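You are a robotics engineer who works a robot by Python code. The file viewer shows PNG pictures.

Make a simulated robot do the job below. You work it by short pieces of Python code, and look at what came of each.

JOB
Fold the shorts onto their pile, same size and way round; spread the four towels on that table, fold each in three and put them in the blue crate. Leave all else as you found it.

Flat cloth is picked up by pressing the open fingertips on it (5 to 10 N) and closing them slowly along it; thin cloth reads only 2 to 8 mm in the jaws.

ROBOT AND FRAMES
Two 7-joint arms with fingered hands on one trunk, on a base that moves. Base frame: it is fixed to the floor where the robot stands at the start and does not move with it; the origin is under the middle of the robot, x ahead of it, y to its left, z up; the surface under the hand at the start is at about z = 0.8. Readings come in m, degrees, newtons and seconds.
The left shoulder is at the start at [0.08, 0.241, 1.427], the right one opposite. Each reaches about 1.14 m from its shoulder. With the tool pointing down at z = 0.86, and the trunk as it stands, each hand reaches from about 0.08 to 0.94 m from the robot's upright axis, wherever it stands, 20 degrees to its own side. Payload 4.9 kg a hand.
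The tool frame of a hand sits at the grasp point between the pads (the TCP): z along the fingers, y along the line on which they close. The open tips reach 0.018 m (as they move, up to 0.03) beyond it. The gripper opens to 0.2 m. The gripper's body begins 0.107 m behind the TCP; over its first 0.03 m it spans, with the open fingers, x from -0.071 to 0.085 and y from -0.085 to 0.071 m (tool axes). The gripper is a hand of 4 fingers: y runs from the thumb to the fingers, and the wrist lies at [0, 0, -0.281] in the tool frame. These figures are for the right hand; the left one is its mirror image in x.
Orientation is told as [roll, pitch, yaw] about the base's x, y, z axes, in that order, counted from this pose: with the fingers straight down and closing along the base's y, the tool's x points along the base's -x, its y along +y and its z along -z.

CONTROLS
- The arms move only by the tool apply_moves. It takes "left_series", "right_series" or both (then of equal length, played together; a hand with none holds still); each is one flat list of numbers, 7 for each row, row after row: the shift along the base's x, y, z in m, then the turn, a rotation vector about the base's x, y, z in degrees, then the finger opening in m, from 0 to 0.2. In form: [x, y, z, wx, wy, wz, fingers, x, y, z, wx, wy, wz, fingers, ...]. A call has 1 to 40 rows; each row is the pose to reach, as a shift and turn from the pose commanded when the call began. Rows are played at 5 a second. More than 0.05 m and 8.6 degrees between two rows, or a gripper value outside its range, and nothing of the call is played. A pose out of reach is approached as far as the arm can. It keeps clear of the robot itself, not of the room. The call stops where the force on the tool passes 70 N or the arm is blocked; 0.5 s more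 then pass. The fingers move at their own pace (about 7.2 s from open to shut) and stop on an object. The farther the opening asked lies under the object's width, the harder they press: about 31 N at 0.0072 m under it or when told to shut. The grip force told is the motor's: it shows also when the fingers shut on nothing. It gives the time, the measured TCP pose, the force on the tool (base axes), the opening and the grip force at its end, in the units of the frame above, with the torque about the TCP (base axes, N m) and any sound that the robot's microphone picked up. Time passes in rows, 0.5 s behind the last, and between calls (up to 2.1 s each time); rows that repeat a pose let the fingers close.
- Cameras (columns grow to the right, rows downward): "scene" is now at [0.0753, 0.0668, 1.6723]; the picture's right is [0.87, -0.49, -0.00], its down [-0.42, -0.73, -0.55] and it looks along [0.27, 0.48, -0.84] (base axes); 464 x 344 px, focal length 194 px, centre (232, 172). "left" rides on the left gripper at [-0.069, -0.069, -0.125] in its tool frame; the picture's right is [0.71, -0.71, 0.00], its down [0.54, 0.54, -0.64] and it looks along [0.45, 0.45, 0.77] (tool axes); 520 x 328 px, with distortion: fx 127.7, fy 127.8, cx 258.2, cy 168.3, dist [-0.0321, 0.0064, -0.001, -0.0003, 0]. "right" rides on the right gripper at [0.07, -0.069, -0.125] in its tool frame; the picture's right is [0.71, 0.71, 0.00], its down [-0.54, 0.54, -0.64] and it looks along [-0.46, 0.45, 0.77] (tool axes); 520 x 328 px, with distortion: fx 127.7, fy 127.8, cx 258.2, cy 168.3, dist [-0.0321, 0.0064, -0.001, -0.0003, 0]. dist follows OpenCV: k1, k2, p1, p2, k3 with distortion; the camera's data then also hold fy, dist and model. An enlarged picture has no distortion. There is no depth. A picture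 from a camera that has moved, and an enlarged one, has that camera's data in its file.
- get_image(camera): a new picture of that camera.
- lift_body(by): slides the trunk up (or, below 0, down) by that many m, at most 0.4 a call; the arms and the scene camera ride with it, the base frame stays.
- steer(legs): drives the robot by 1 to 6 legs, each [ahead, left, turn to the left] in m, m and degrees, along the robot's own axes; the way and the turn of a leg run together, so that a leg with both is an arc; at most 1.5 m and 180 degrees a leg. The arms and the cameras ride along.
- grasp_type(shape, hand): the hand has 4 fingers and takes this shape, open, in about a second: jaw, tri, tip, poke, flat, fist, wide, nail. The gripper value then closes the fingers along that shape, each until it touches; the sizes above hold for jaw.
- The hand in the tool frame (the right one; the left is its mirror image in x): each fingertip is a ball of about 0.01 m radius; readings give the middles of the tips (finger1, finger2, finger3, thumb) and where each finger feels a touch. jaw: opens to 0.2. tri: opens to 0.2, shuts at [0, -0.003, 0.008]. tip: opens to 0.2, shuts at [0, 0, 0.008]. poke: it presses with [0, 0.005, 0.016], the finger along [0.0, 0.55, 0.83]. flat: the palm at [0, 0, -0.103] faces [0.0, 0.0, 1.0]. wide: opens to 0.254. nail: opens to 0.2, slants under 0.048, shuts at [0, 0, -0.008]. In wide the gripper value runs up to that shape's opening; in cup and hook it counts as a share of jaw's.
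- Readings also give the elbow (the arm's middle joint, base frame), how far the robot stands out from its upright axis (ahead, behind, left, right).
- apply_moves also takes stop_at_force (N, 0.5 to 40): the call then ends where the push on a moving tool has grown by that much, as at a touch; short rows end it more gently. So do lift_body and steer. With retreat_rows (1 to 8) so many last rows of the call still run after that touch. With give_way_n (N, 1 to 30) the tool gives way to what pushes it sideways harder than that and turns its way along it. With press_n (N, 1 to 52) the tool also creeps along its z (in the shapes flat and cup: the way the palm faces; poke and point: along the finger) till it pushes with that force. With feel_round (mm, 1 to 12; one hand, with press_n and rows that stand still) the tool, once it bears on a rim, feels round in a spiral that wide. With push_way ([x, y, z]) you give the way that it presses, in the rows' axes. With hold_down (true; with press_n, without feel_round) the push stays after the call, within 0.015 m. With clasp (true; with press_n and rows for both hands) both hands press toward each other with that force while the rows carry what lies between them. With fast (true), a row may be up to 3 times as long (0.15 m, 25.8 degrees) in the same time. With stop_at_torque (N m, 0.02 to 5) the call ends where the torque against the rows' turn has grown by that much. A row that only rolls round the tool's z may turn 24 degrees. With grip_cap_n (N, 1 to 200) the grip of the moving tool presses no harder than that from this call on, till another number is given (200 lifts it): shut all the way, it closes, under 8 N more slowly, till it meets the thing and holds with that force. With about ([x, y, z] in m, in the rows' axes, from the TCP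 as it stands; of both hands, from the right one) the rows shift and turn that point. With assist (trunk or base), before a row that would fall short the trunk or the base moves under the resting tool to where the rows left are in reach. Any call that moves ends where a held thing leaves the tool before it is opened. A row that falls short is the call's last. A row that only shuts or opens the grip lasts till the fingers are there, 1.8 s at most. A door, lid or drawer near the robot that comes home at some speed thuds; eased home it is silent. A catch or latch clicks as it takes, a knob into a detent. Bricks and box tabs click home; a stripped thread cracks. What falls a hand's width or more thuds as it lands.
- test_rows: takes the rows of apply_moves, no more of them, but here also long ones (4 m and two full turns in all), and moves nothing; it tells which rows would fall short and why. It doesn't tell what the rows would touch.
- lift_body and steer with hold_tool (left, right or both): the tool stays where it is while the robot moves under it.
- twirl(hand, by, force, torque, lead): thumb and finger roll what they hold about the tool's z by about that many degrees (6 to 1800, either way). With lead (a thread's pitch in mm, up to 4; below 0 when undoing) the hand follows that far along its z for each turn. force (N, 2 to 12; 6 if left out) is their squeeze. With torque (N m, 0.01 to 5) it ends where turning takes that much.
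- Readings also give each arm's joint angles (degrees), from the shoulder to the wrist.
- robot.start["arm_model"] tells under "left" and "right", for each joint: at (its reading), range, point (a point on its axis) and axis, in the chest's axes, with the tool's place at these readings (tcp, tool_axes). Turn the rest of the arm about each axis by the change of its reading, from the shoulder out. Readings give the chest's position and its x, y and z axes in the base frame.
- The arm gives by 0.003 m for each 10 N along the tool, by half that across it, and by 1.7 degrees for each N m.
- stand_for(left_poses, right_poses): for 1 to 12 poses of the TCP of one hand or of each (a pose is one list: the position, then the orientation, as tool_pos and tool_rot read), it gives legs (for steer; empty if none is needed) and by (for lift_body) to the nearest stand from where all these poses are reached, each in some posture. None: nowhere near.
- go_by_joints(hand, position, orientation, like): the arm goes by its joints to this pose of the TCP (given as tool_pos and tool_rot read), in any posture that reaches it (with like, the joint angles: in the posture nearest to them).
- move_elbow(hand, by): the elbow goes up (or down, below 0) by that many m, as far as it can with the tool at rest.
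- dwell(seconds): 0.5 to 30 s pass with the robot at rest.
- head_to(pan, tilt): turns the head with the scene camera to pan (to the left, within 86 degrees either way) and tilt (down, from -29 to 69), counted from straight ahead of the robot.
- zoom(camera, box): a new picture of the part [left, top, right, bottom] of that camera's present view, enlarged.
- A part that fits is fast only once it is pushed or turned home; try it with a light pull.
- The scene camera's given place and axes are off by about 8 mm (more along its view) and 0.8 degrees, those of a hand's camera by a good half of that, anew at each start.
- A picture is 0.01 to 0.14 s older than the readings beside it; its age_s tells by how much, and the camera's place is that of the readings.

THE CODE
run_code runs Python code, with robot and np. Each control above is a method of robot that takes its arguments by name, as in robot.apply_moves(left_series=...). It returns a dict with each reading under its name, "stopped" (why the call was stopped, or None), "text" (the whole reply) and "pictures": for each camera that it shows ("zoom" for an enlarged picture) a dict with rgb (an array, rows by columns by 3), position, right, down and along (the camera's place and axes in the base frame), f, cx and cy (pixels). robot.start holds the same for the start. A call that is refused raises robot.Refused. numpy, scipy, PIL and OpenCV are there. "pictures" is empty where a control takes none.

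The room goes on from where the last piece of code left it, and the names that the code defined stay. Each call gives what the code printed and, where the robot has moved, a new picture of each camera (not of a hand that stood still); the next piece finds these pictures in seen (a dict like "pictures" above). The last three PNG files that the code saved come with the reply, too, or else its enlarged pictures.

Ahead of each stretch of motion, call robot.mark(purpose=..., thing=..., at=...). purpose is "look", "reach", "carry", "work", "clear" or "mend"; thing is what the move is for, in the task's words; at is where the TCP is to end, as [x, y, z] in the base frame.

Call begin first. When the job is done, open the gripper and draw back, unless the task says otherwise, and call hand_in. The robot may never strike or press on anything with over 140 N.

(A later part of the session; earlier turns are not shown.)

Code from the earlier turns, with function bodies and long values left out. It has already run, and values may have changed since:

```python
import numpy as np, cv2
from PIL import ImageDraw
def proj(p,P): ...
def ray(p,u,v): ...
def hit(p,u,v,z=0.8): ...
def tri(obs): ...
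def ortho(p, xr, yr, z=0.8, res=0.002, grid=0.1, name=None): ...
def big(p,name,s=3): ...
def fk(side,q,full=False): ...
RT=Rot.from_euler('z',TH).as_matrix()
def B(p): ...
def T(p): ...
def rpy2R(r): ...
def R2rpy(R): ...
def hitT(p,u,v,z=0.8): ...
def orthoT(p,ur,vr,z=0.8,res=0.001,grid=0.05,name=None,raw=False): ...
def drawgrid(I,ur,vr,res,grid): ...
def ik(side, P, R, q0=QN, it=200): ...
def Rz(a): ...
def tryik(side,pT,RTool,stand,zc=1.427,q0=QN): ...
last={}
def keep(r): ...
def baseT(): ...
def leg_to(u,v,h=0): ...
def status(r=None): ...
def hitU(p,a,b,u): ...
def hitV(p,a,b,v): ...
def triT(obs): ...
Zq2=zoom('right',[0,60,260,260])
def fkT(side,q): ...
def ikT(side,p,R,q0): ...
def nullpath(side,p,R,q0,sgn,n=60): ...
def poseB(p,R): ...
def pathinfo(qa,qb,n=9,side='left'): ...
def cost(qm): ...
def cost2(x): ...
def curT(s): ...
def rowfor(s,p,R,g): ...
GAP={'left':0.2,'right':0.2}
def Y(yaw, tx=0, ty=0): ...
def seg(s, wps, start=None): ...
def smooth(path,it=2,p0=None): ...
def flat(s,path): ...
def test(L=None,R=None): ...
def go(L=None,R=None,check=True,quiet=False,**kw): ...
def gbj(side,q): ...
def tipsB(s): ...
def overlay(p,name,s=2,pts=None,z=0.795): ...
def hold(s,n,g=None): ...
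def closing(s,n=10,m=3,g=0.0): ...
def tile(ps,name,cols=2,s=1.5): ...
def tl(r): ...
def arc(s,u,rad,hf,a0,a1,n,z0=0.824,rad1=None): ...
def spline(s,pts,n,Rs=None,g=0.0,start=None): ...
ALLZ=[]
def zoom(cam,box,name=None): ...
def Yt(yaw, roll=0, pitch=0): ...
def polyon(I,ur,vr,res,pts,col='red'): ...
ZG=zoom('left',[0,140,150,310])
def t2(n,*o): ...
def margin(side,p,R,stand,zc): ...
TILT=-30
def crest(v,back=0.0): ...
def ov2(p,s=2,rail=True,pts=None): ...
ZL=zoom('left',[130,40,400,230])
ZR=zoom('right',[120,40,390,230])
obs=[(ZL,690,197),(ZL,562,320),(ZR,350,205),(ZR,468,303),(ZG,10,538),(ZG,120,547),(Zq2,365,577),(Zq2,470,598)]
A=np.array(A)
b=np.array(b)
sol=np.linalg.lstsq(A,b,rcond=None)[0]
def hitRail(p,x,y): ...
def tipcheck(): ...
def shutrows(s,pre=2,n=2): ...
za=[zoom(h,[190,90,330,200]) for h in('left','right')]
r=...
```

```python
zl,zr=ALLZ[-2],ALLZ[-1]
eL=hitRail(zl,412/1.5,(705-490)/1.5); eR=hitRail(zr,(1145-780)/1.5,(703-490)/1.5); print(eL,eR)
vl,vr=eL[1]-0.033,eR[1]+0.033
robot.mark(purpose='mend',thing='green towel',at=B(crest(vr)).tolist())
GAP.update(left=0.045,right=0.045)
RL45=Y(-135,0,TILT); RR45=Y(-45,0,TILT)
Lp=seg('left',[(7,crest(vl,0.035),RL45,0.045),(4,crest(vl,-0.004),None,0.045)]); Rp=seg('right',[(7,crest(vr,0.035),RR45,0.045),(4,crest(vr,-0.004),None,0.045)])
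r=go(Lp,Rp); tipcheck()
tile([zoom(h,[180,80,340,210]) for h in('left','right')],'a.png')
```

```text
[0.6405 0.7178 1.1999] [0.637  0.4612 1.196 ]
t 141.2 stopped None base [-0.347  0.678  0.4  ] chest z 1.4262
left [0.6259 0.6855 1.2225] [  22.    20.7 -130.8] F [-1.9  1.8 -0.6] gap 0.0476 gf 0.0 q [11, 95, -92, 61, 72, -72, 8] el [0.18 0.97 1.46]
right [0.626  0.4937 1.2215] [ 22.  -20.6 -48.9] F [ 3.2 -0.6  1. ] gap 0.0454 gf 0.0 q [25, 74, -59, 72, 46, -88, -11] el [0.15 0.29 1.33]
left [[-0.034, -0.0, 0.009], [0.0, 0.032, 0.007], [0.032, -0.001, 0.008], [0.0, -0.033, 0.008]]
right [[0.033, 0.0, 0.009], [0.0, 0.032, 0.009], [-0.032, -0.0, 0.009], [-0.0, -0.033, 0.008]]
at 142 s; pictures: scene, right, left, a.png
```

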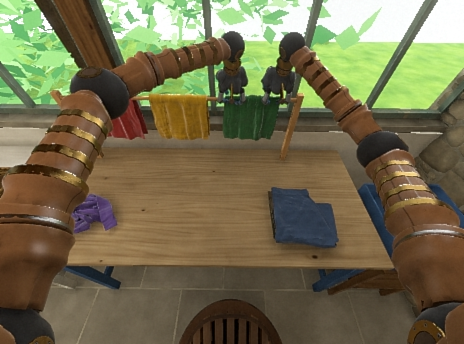

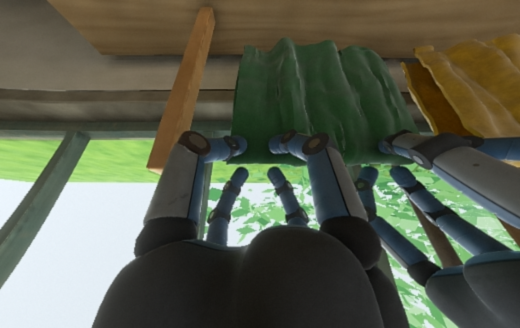

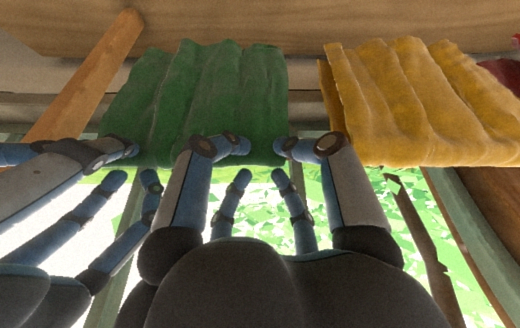

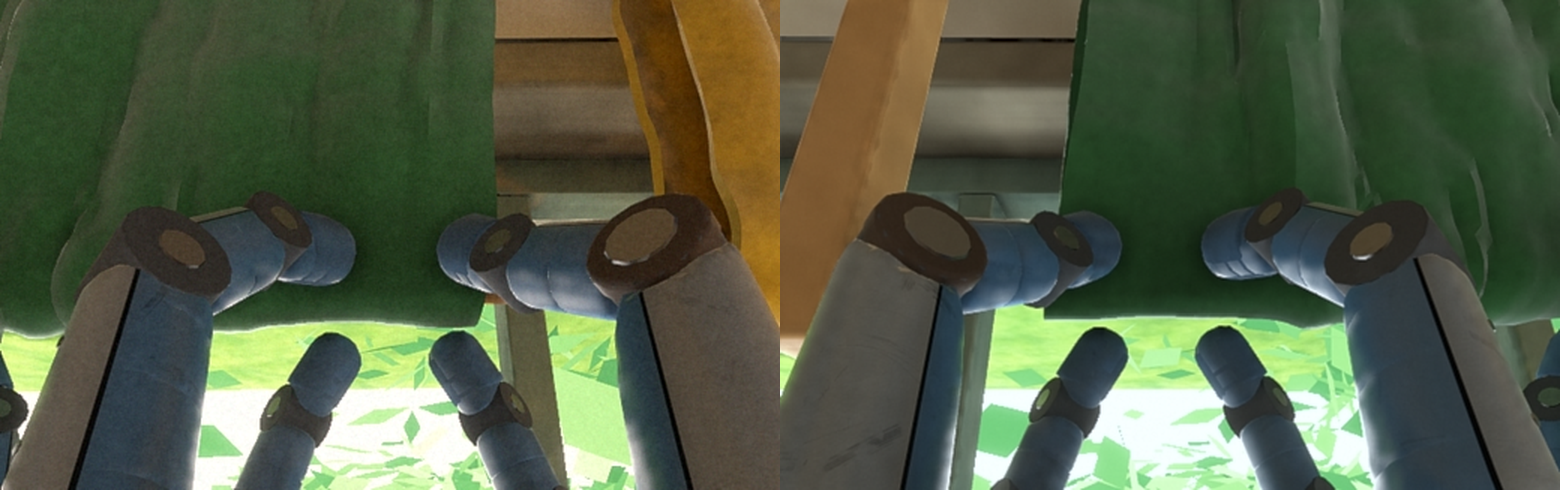

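```python
def crestgrab(s,v):
    return seg(s,[(2,crest(v,-0.008),None,0.028)])+[(crest(v,b),curT(s)[1],0.0) for b in(-0.0065,-0.0045,-0.0025,-0.001,0.0005,0.0015)]+[(crest(v,0.0015),curT(s)[1],0.0)]
r=go(crestgrab('left',vl),crestgrab('right',vr)); tipcheck()
za=[zoom(h,[180,80,340,210]) for h in('left','right')]
tile(za,'a.png')
```

```text
t 144.1 stopped None base [-0.347  0.678  0.4  ] chest z 1.4255
left [0.622  0.6839 1.228 ] [  22.    20.7 -130.8] F [-4.2  1.2  3.4] gap 0.0148 gf 31.3 q [12, 96, -93, 62, 73, -71, 9] el [0.18 0.97 1.47]
right [0.623  0.4953 1.2271] [ 22.1 -20.6 -48.9] F [ 1.5  1.7 -0.4] gap 0.0311 gf 30.5 q [25, 75, -59, 73, 46, -89, -11] el [0.15 0.29 1.33]
left [[-0.015, -0.001, 0.006], [0.002, 0.012, 0.007], [0.012, 0.002, 0.007], [0.001, -0.017, 0.006]]
right [[0.016, -0.001, 0.003], [-0.001, 0.011, 0.0], [-0.01, -0.001, 0.0], [0.0, -0.017, 0.004]]
at 145 s; pictures: scene, right, left, a.png
```

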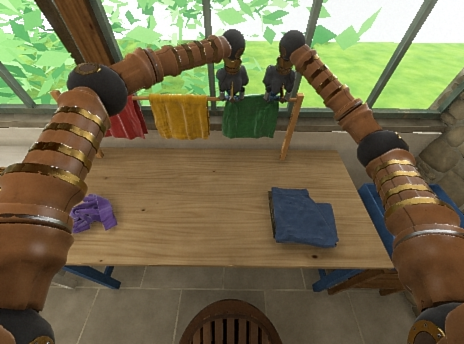

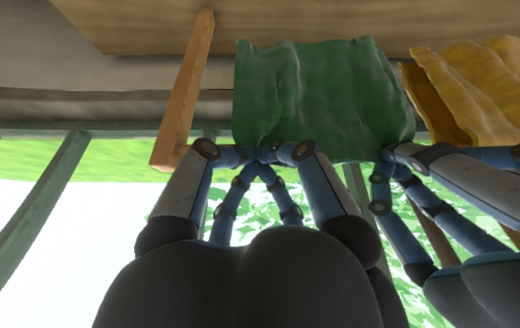

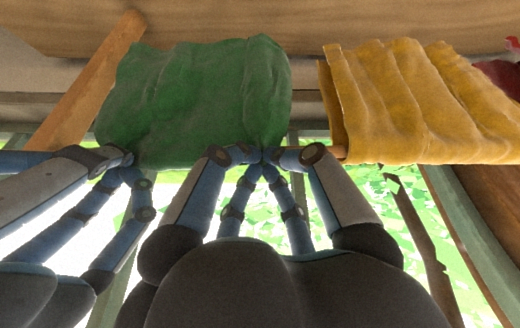

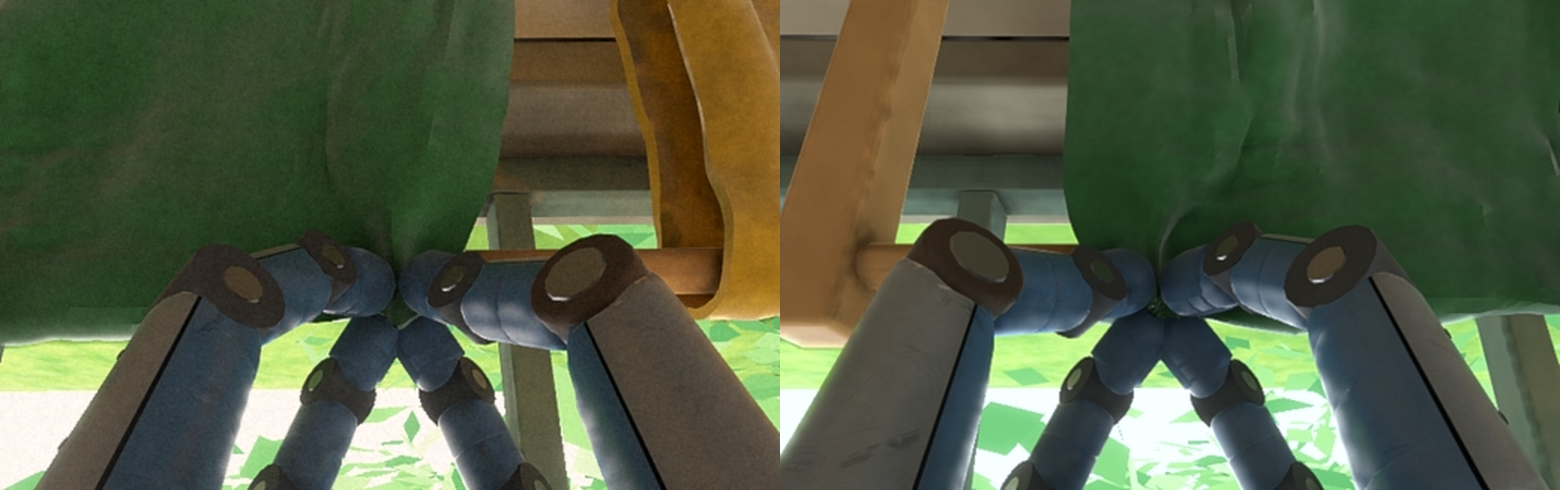

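```python
robot.mark(purpose='carry',thing='green towel',at=B(crest(vr,0.06)).tolist())
r=go(seg('left',[(2,crest(vl+0.002,0.015),None,0),(3,crest(vl+0.008,0.065),None,0)]),seg('right',[(2,crest(vr-0.002,0.015),None,0),(3,crest(vr-0.008,0.065),None,0)]),stop_at_force=15); tipcheck()
tile([zoom(h,[110,20,420,220]) for h in('left','right')]+[zoom('scene',[190,50,320,150])],'a.png')
```

```text
t 147.9 stopped None base [-0.347  0.678  0.4  ] chest z 1.4252
left [0.5919 0.6888 1.2796] [  22.3   20.5 -131.1] F [-1.4 -9.8 -2.5] gap 0.0148 gf 30.5 q [15, 100, -90, 70, 74, -75, 12] el [0.17 1.   1.5 ]
right [0.5921 0.49   1.2815] [ 22.2 -20.5 -48.7] F [ 2.6 10.9 -1.5] gap 0.0288 gf 30.7 q [28, 77, -57, 79, 49, -95, -8] el [0.14 0.27 1.35]
left [[-0.016, -0.001, 0.006], [0.001, 0.011, 0.008], [0.012, 0.002, 0.007], [0.001, -0.017, 0.006]]
right [[0.016, -0.001, 0.003], [-0.001, 0.012, 0.001], [-0.01, 0.001, 0.002], [0.0, -0.017, 0.004]]
at 148 s; pictures: scene, right, left, a.png
```

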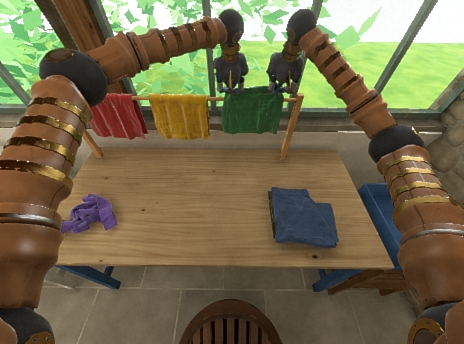

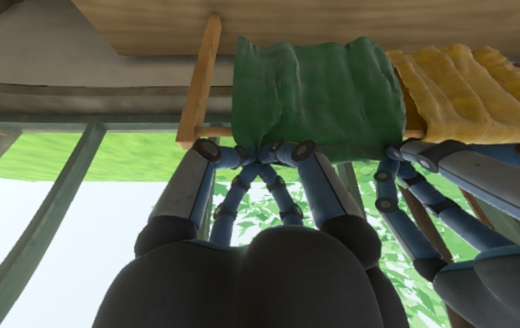

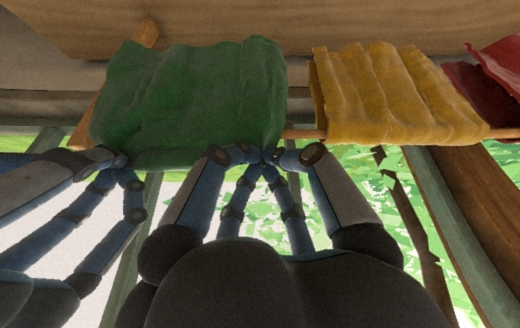

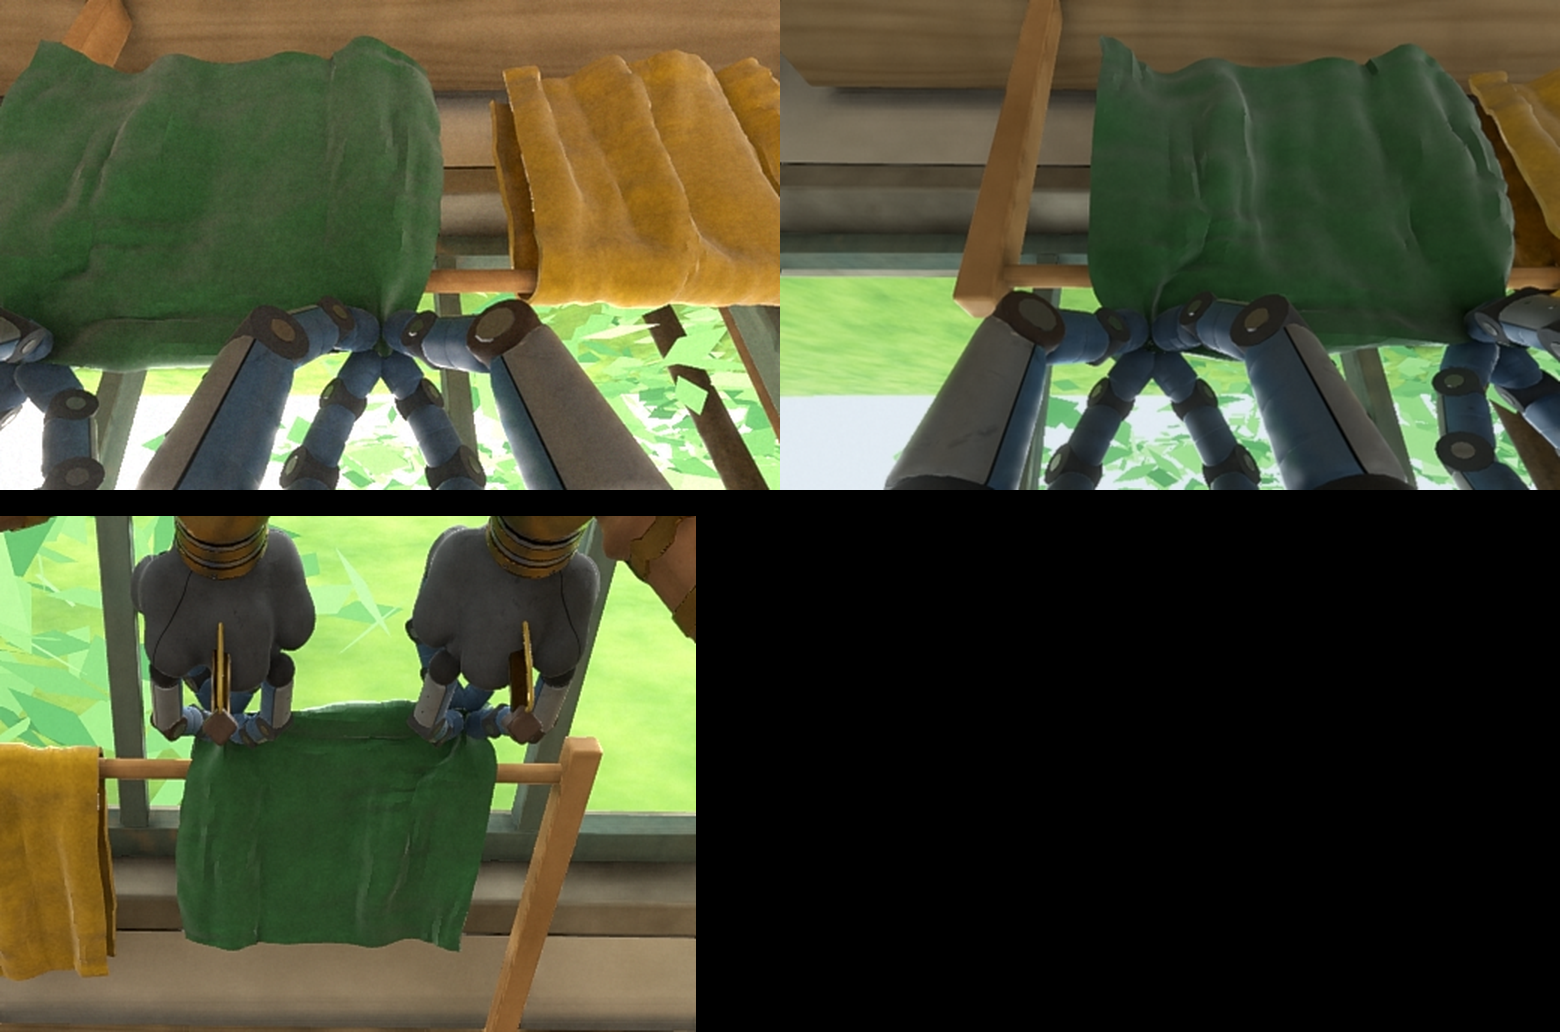

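```python
def RLh(t=0): return Y(-135,0,t)
def RRh(t=0): return Y(-45,0,t)
def pair(prof,n,half,g=0.0,starts=None):
    # prof: (u, v centre, z, tilt[, half spacing]); both hands side by side
    H=[p[4] if len(p)>4 else half for p in prof]
    Lp=spline('left',[(p[0],p[1]+h,p[2]) for p,h in zip(prof,H)],n,Rs=[RLh(p[3]) for p in prof],g=g,start=None if starts is None else starts[0][-1][:2])
    Rp=spline('right',[(p[0],p[1]-h,p[2]) for p,h in zip(prof,H)],n,Rs=[RRh(p[3]) for p in prof],g=g,start=None if starts is None else starts[1][-1][:2])
    return (Lp,Rp) if starts is None else (starts[0]+Lp,starts[1]+Rp)
VC=0.72; hs=(vl-vr)/2-0.001
P1=pair([(0.50,0.595,1.325,-28),(0.36,0.63,1.31,-20),(0.22,0.69,1.20,-8),(0.13,VC,1.085,0)],22,hs)
P1=(P1[0]+[P1[0][-1]]*2,P1[1]+[P1[1][-1]]*2)
P1=pair([(0.155,VC,1.035,0),(0.235,VC,0.955,4),(0.32,VC,0.88,10),(0.385,VC,0.845,14)],16,hs,starts=P1)
robot.mark(purpose='carry',thing='green towel',at=B(P1[1][-1][0]).tolist())
r=go(*P1); tipcheck()
tile([zoom(h,[110,0,420,220]) for h in('left','right')]+[zoom('scene',[160,150,300,270])],'a.png')
```

```text
t 157.2 stopped None base [-0.347  0.678  0.4  ] chest z 1.4256
left [0.3842 0.8182 0.8444] [ -10.3   -9.9 -133.9] F [-1.  -4.3  2.4] gap 0.0148 gf 31.3 q [22, 72, -104, 61, 90, -80, -5] el [0.14 1.05 1.28]
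right [0.3842 0.6244 0.8451] [-10.4  10.1 -45.8] F [-1.9  4.2  0. ] gap 0.0283 gf 31.1 q [16, 68, -96, 57, 84, -83, -1] el [0.15 0.37 1.25]
left [[-0.016, -0.001, 0.006], [0.001, 0.01, 0.007], [0.011, 0.002, 0.007], [0.001, -0.016, 0.006]]
right [[0.016, -0.002, 0.004], [-0.001, 0.01, -0.0], [-0.009, -0.0, -0.0], [0.0, -0.017, 0.004]]
at 157 s; pictures: scene, right, left, a.png
```

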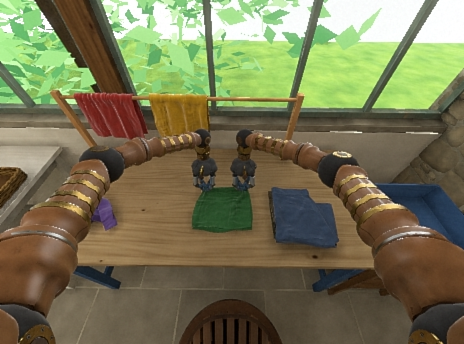

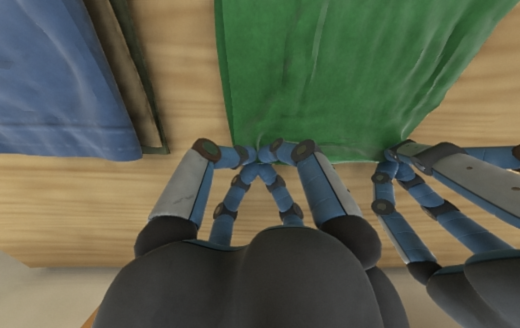

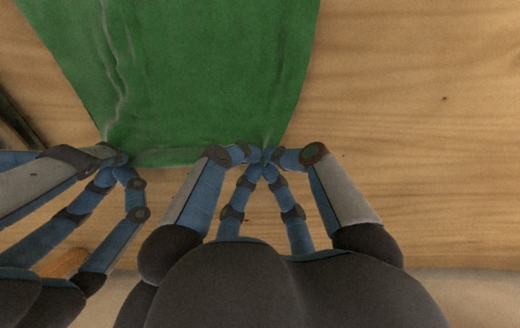

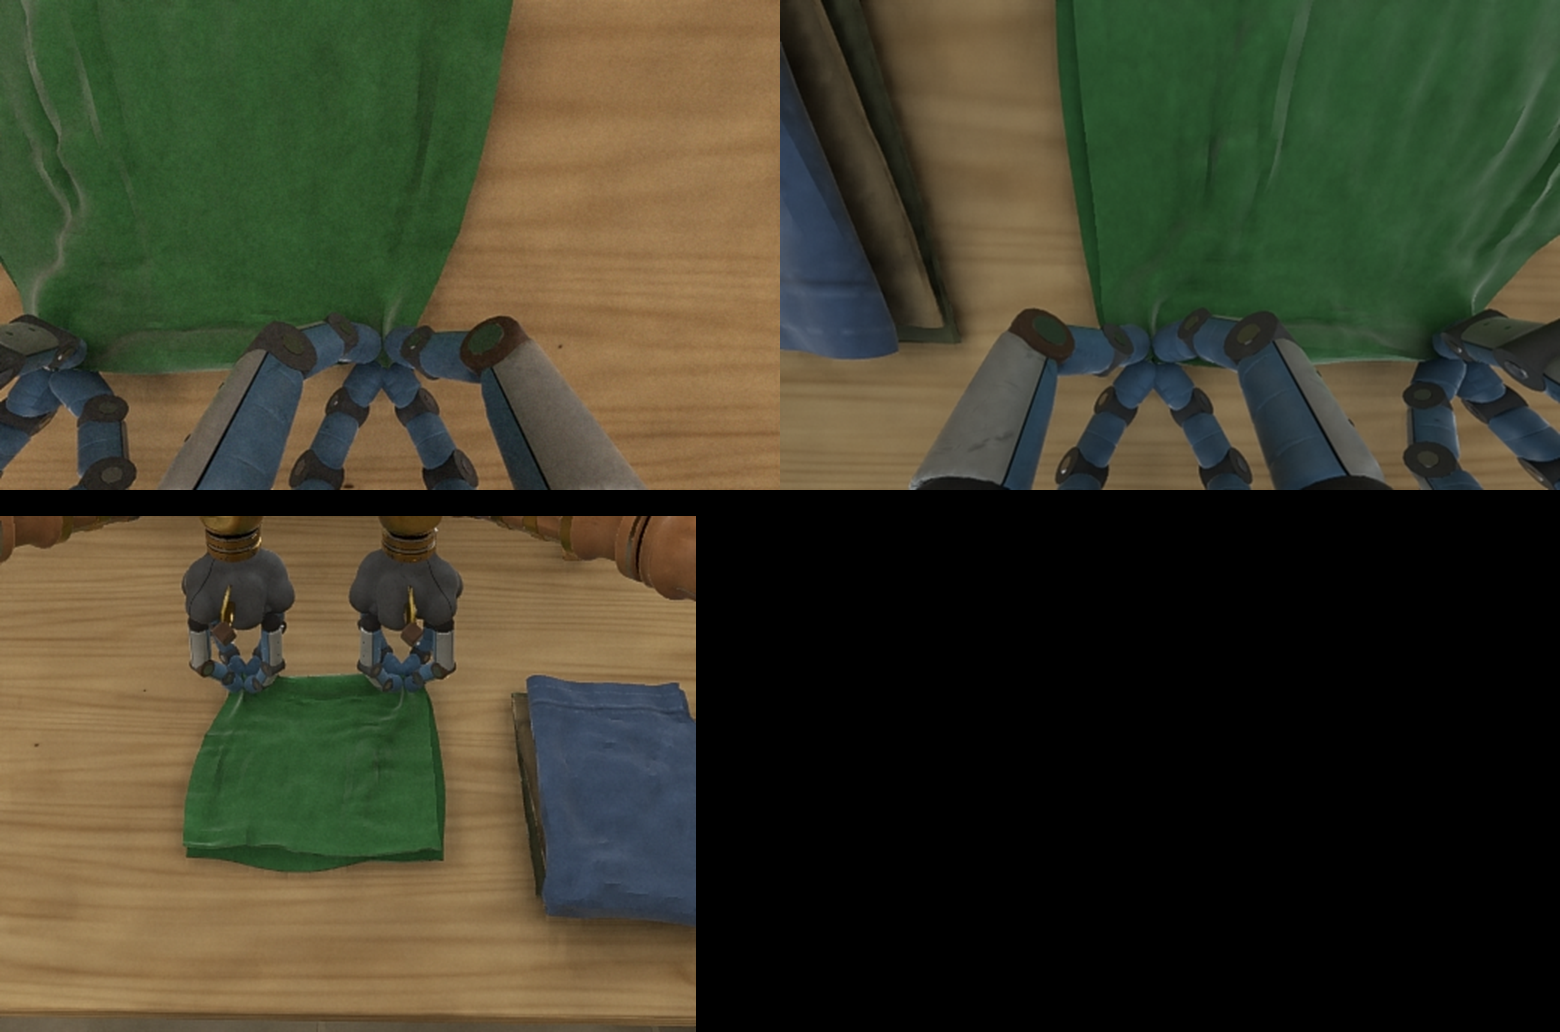

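```python
def look(box,ur,vr,name='a.png',z=0.806,res=0.0006,cam='scene'):
    p=zoom(cam,box); orthoT(p,ur,vr,z=z,res=res,name=name); return p
def boxfor(ur,vr,z=0.805,cam='scene',m=4):
    p=robot.get_image(camera=cam)['pictures'][cam]
    uv=proj(p,np.array([B((u,v,z)) for u in ur for v in vr])); H,W=p['rgb'].shape[:2]
    return [int(max(0,np.nanmin(uv[:,0])-m)),int(max(0,np.nanmin(uv[:,1])-m)),int(min(W,np.nanmax(uv[:,0])+m)),int(min(H,np.nanmax(uv[:,1])+m))]
def top(ur,vr,name='a.png',z=0.806,res=0.0006): return look(boxfor(ur,vr,z),ur,vr,name,z,res)
Z1=top((0.08,0.46),(0.52,0.93),res=0.0005)
```

```text
at 157 s; pictures: a.png
```

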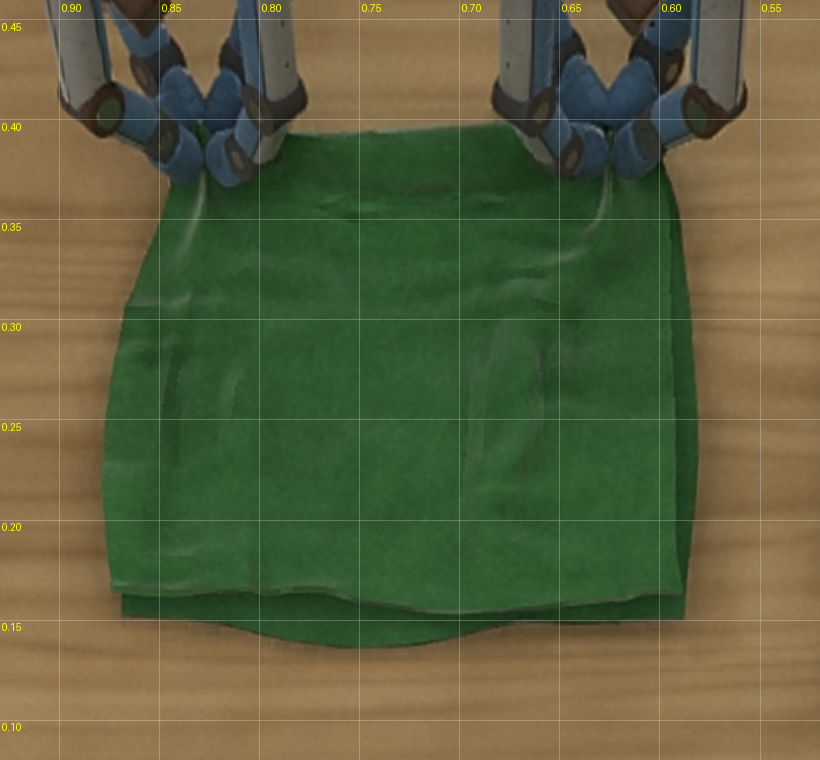

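```python
ZT0=0.802
def handortho(s,ur,vr,z=0.806,res=0.0003,grid=0.01,tips=True,pts=None):
    p=zoom(s,boxfor(ur,vr,z,s,m=2)); I=orthoT(p,ur,vr,z=z,res=res,grid=grid); D=ImageDraw.Draw(I)
    if tips:
        for t in tipsB(s):
            u,v,_=T(t); x,y=(vr[1]-v)/res,(ur[1]-u)/res; rr=0.01/res; D.ellipse([x-rr,y-rr,x+rr,y+rr],outline='yellow')
    return I
def near_tips(z=0.806,w=0.08,name='a.png',hands=('left','right')):
    ims=[]
    for s in hands:
        p=curT(s)[0]; ims.append(handortho(s,(p[0]-w,p[0]+w),(p[1]-w,p[1]+w),z=z,res=w/350,grid=0.02))
    tile(ims,name,s=1)
robot.mark(purpose='reach',thing='green towel',at=B([0.195,0.618,0.821]).tolist())
GAP.update(left=0.04,right=0.04)
P=pair([(0.385,VC,0.845,14)],1,hs,g=0.04)
P=pair([(0.37,VC,0.885,8,0.10),(0.26,0.728,0.885,0,0.11),(0.197,0.729,0.85,0,0.111)],10,hs,g=0.04,starts=P)
r=go(*P); near_tips(z=0.81)
```

```text
t 160.5 stopped None base [-0.347  0.678  0.4  ] chest z 1.4252
left [0.1989 0.8402 0.8507] [-1.000e-01  4.000e-01 -1.352e+02] F [-0.5 -0.8  0. ] gap 0.04 gf 0.0 q [44, 75, -119, 112, 64, -70, 30] el [0.06 1.2  1.29]
right [0.1979 0.6148 0.8491] [  0.   -0.4 -45.4] F [ 1.   2.6 -0.3] gap 0.0395 gf 0.0 q [37, 67, -112, 109, 60, -78, 36] el [0.09 0.23 1.24]
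at 161 s; pictures: scene, right, left, a.png
```

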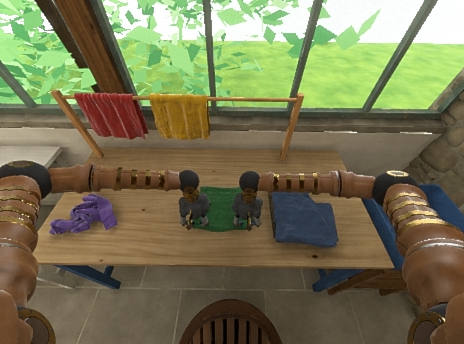

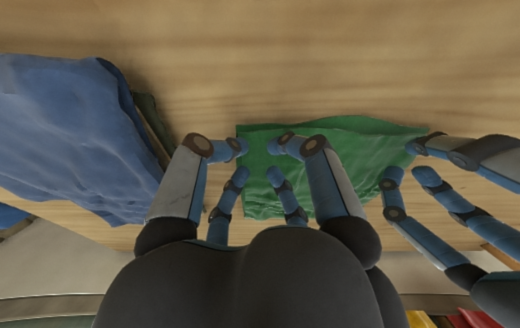

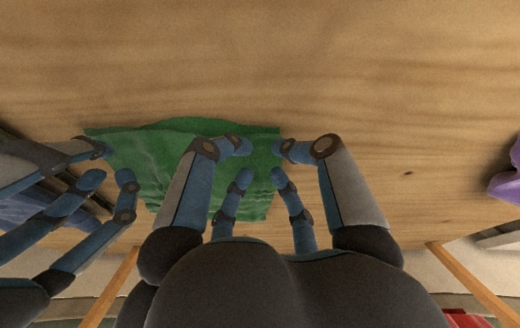

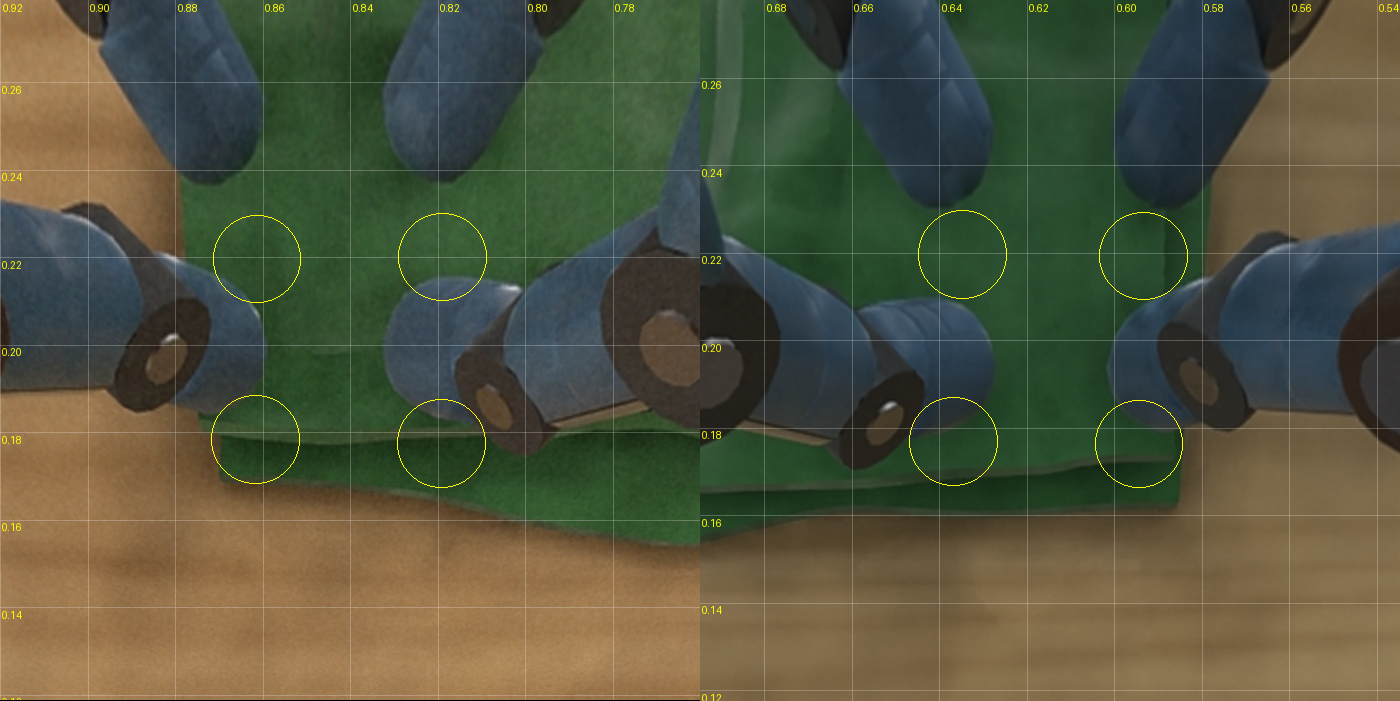

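```python
def pinch(pl,pr,press=7,n=3,pre=3,Rl=None,Rr=None,z=0.8225):
    L=seg('left',[(n,(pl[0],pl[1],z),Rl,None)]) if pl is not None else None
    R=seg('right',[(n,(pr[0],pr[1],z),Rr,None)]) if pr is not None else None
    go(L,R,quiet=True)
    r=go(shutrows('left',pre) if L else None,shutrows('right',pre) if R else None,press_n=press); return r
def up(dl,dr,n=4,**kw):
    L=seg('left',[(n,curT('left')[0]+dl,None,0)]) if dl is not None else None
    R=seg('right',[(n,curT('right')[0]+dr,None,0)]) if dr is not None else None
    return go(L,R,**kw)
r=pinch((0.208,0.843),(0.202,0.618),press=6); tipcheck()
za=[zoom(h,[180,80,340,210]) for h in('left','right')]
if not last['stopped'] and min(last['left_finger_gap'],last['right_finger_gap'])>0.001:
    robot.mark(purpose='work',thing='green towel',at=B([0.21,0.618,0.87]).tolist())
    r=up([0.008,0,0.05],[0.008,0,0.05])
tile(za+[zoom(h,[130,40,400,230]) for h in('left','right')],'a.png')
```

```text
t 164.6 stopped None base [-0.347  0.678  0.4  ] chest z 1.4253
left [0.2073 0.8429 0.8268] [   0.     0.4 -135.2] F [ 1.  -0.3  6.1] gap 0.0104 gf 31.3 q [44, 74, -120, 108, 62, -69, 28] el [0.06 1.19 1.28]
right [0.2018 0.618  0.8256] [  0.1  -0.4 -45.4] F [ 1.3 -0.7  2.7] gap 0.0081 gf 31.1 q [36, 65, -113, 106, 59, -77, 34] el [0.08 0.24 1.22]
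left [[-0.015, 0.003, 0.005], [-0.0, 0.013, 0.004], [0.007, 0.002, 0.005], [-0.001, -0.007, 0.007]]
right [[0.012, 0.001, 0.002], [0.0, 0.005, 0.008], [-0.011, 0.001, 0.003], [0.0, -0.007, 0.006]]
STOPPED stopped in row 3 (right hand): the held thing left the tool; the commanded pose is now the measured one
t 165.5 stopped stopped in row 3 (right hand): the held thing left the tool; the commanded pose is now the measured one base [-0.347  0.678  0.4  ] chest z 1.4252
left [0.2131 0.8438 0.8604] [   0.     0.5 -135.2] F [-0.7  0.7 -1.3] gap 0.0098 gf 31.0 q [45, 76, -118, 111, 65, -71, 28] el [0.06 1.2  1.3 ]
right [0.2071 0.6181 0.8598] [  0.1  -0.4 -45.4] F [-1.4  1.1 -1.4] gap 0.0006 gf 0.0 q [36, 67, -110, 108, 61, -80, 35] el [0.09 0.23 1.24]
at 166 s; pictures: scene, right, left, a.png
```

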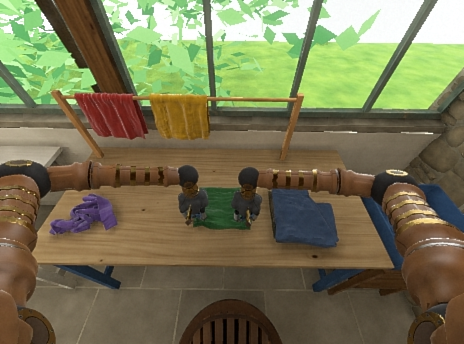

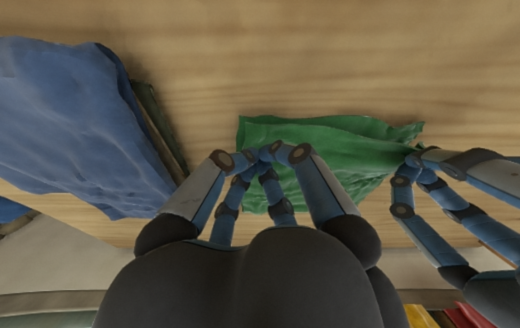

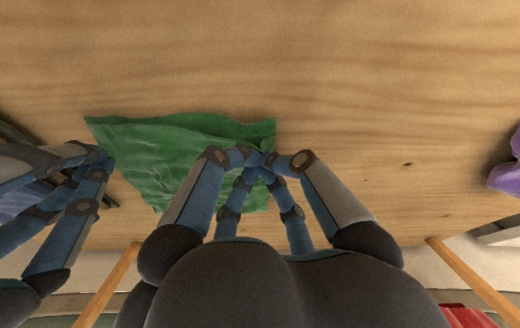

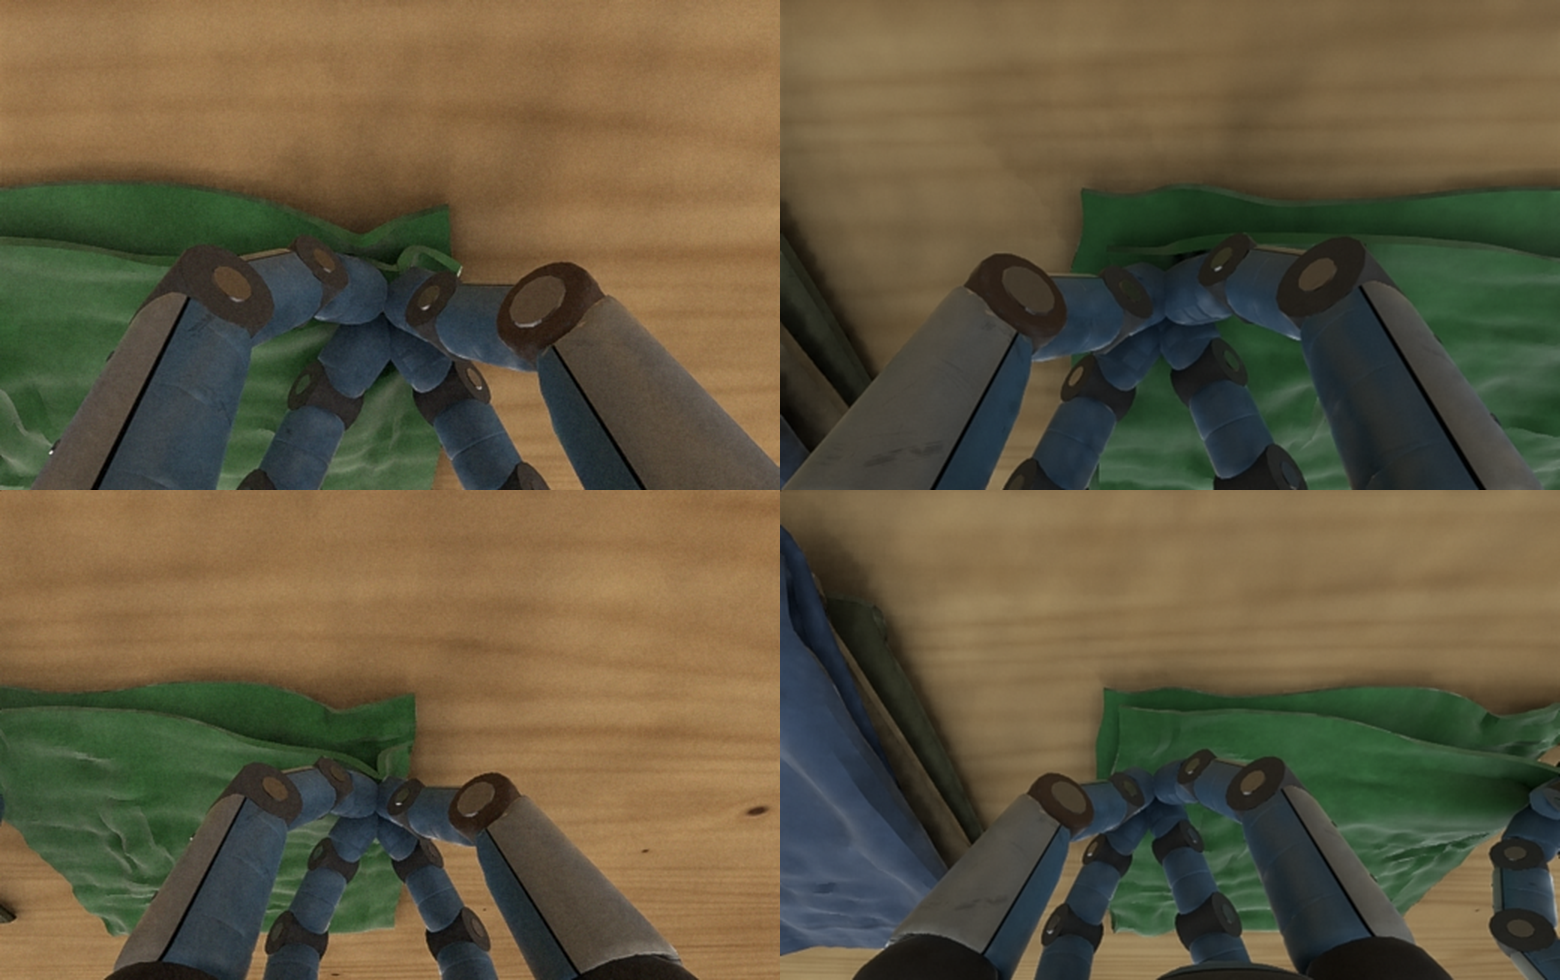

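```python
robot.mark(purpose='mend',thing='green towel',at=B([0.207,0.622,0.822]).tolist())
r=go(None,seg('right',[(1,None,None,0.05),(3,(0.208,0.622,0.845),RRh(),0.05)]))
near_tips(z=0.81,hands=('right',))
```

```text
t 167.4 stopped None base [-0.347  0.678  0.4  ] chest z 1.4253
left [0.2131 0.8441 0.8606] [-1.000e-01  5.000e-01 -1.352e+02] F [-0.   0.8 -1. ] gap 0.0098 gf 30.8 q [45, 76, -118, 111, 65, -71, 28] el [0.06 1.2  1.3 ]
right [0.208  0.6222 0.8447] [ -0.1  -0.3 -44.8] F [-1.6  0.1 -0.1] gap 0.0504 gf 0.1 q [36, 66, -111, 106, 60, -79, 34] el [0.09 0.24 1.23]
at 167 s; pictures: scene, right, a.png
```

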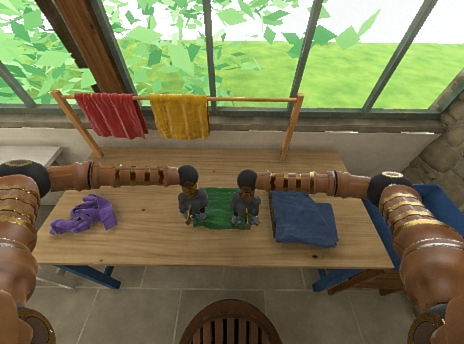

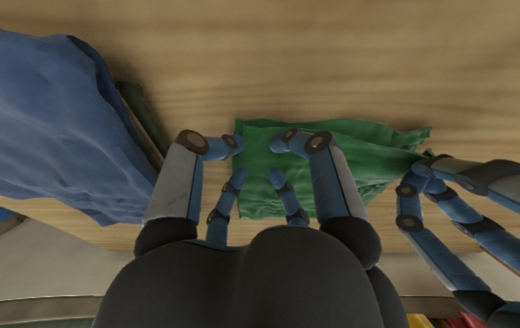

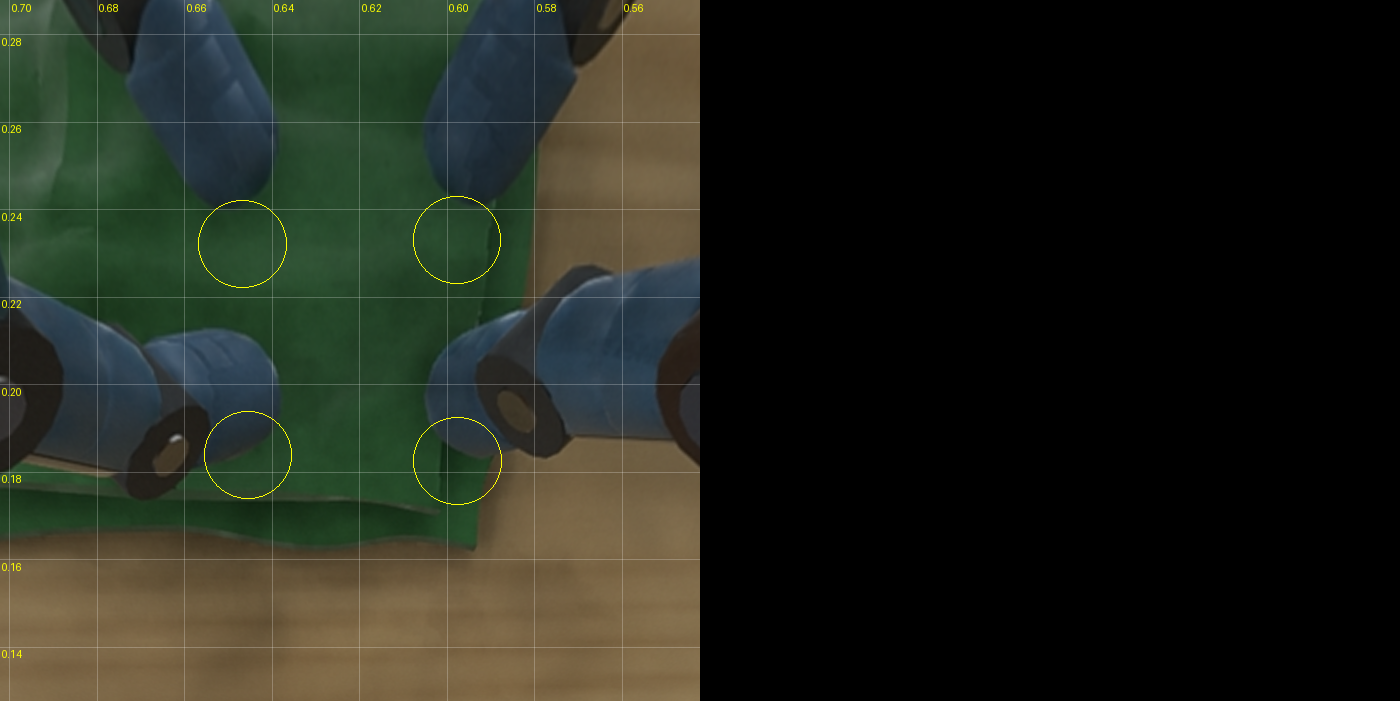

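```python
def pinch(pl,pr,press=10,n=3,pre=4,Rl=None,Rr=None,z=0.824,show=True):
    L=seg('left',[(n,(pl[0],pl[1],z),Rl,None)]) if pl is not None else None
    R=seg('right',[(n,(pr[0],pr[1],z),Rr,None)]) if pr is not None else None
    go(L,R,quiet=True)
    go(hold('left',pre) if L else None,hold('right',pre) if R else None,press_n=press,quiet=not show)
    return go(shutrows('left',0) if L else None,shutrows('right',0) if R else None)
r=pinch(None,(0.208,0.634)); tipcheck()
za=[zoom('right',[180,80,340,210])]
if not last['stopped'] and last['right_finger_gap']>0.001:
    robot.mark(purpose='work',thing='green towel',at=B([0.215,0.63,0.88]).tolist())
    r=up([0.005,0,0.02],[0.01,0,0.058])
tile(za+[zoom(h,[130,40,400,230]) for h in('left','right')],'a.png')
```

```text
t 169.7 stopped None base [-0.347  0.678  0.4  ] chest z 1.4253
left [0.2129 0.844  0.8606] [-1.000e-01  5.000e-01 -1.352e+02] F [-0.1  0.8 -1.1] gap 0.0098 gf 31.0 q [45, 76, -118, 111, 65, -71, 28] el [0.06 1.2  1.3 ]
right [0.208  0.6333 0.8249] [  0.1  -0.1 -44.9] F [-0.1 -0.6 10.5] gap 0.0498 gf 0.2 q [34, 64, -111, 104, 59, -78, 33] el [0.09 0.25 1.22]
t 171.6 stopped None base [-0.347  0.678  0.4  ] chest z 1.4252
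left [0.2132 0.8439 0.8606] [-1.000e-01  4.000e-01 -1.352e+02] F [-0.1  0.3 -1.1] gap 0.0098 gf 31.1 q [45, 76, -118, 111, 65, -71, 28] el [0.06 1.2  1.3 ]
right [0.2088 0.6338 0.8239] [  0.2  -0.1 -45. ] F [ 3.1 -0.9  8.1] gap 0.0196 gf 31.2 q [34, 64, -111, 104, 59, -77, 33] el [0.09 0.25 1.22]
left [[-0.013, 0.003, 0.004], [-0.002, 0.01, 0.003], [0.008, 0.003, 0.005], [-0.001, -0.007, 0.007]]
right [[0.015, -0.002, 0.003], [0.0, 0.013, 0.005], [-0.018, 0.0, 0.006], [0.0, -0.013, 0.006]]
t 173.1 stopped None base [-0.347  0.678  0.4  ] chest z 1.4247
left [0.2187 0.8437 0.8802] [-1.000e-01  5.000e-01 -1.352e+02] F [-0.5 -0.4 -1.3] gap 0.0098 gf 30.8 q [45, 77, -116, 112, 67, -72, 28] el [0.06 1.2  1.31]
right [0.2179 0.6342 0.8793] [  0.1   0.  -44.9] F [ 0.5  0.1 -1.5] gap 0.0196 gf 30.9 q [34, 68, -108, 108, 63, -81, 34] el [0.1  0.24 1.24]
at 173 s; pictures: scene, right, left, a.png
```

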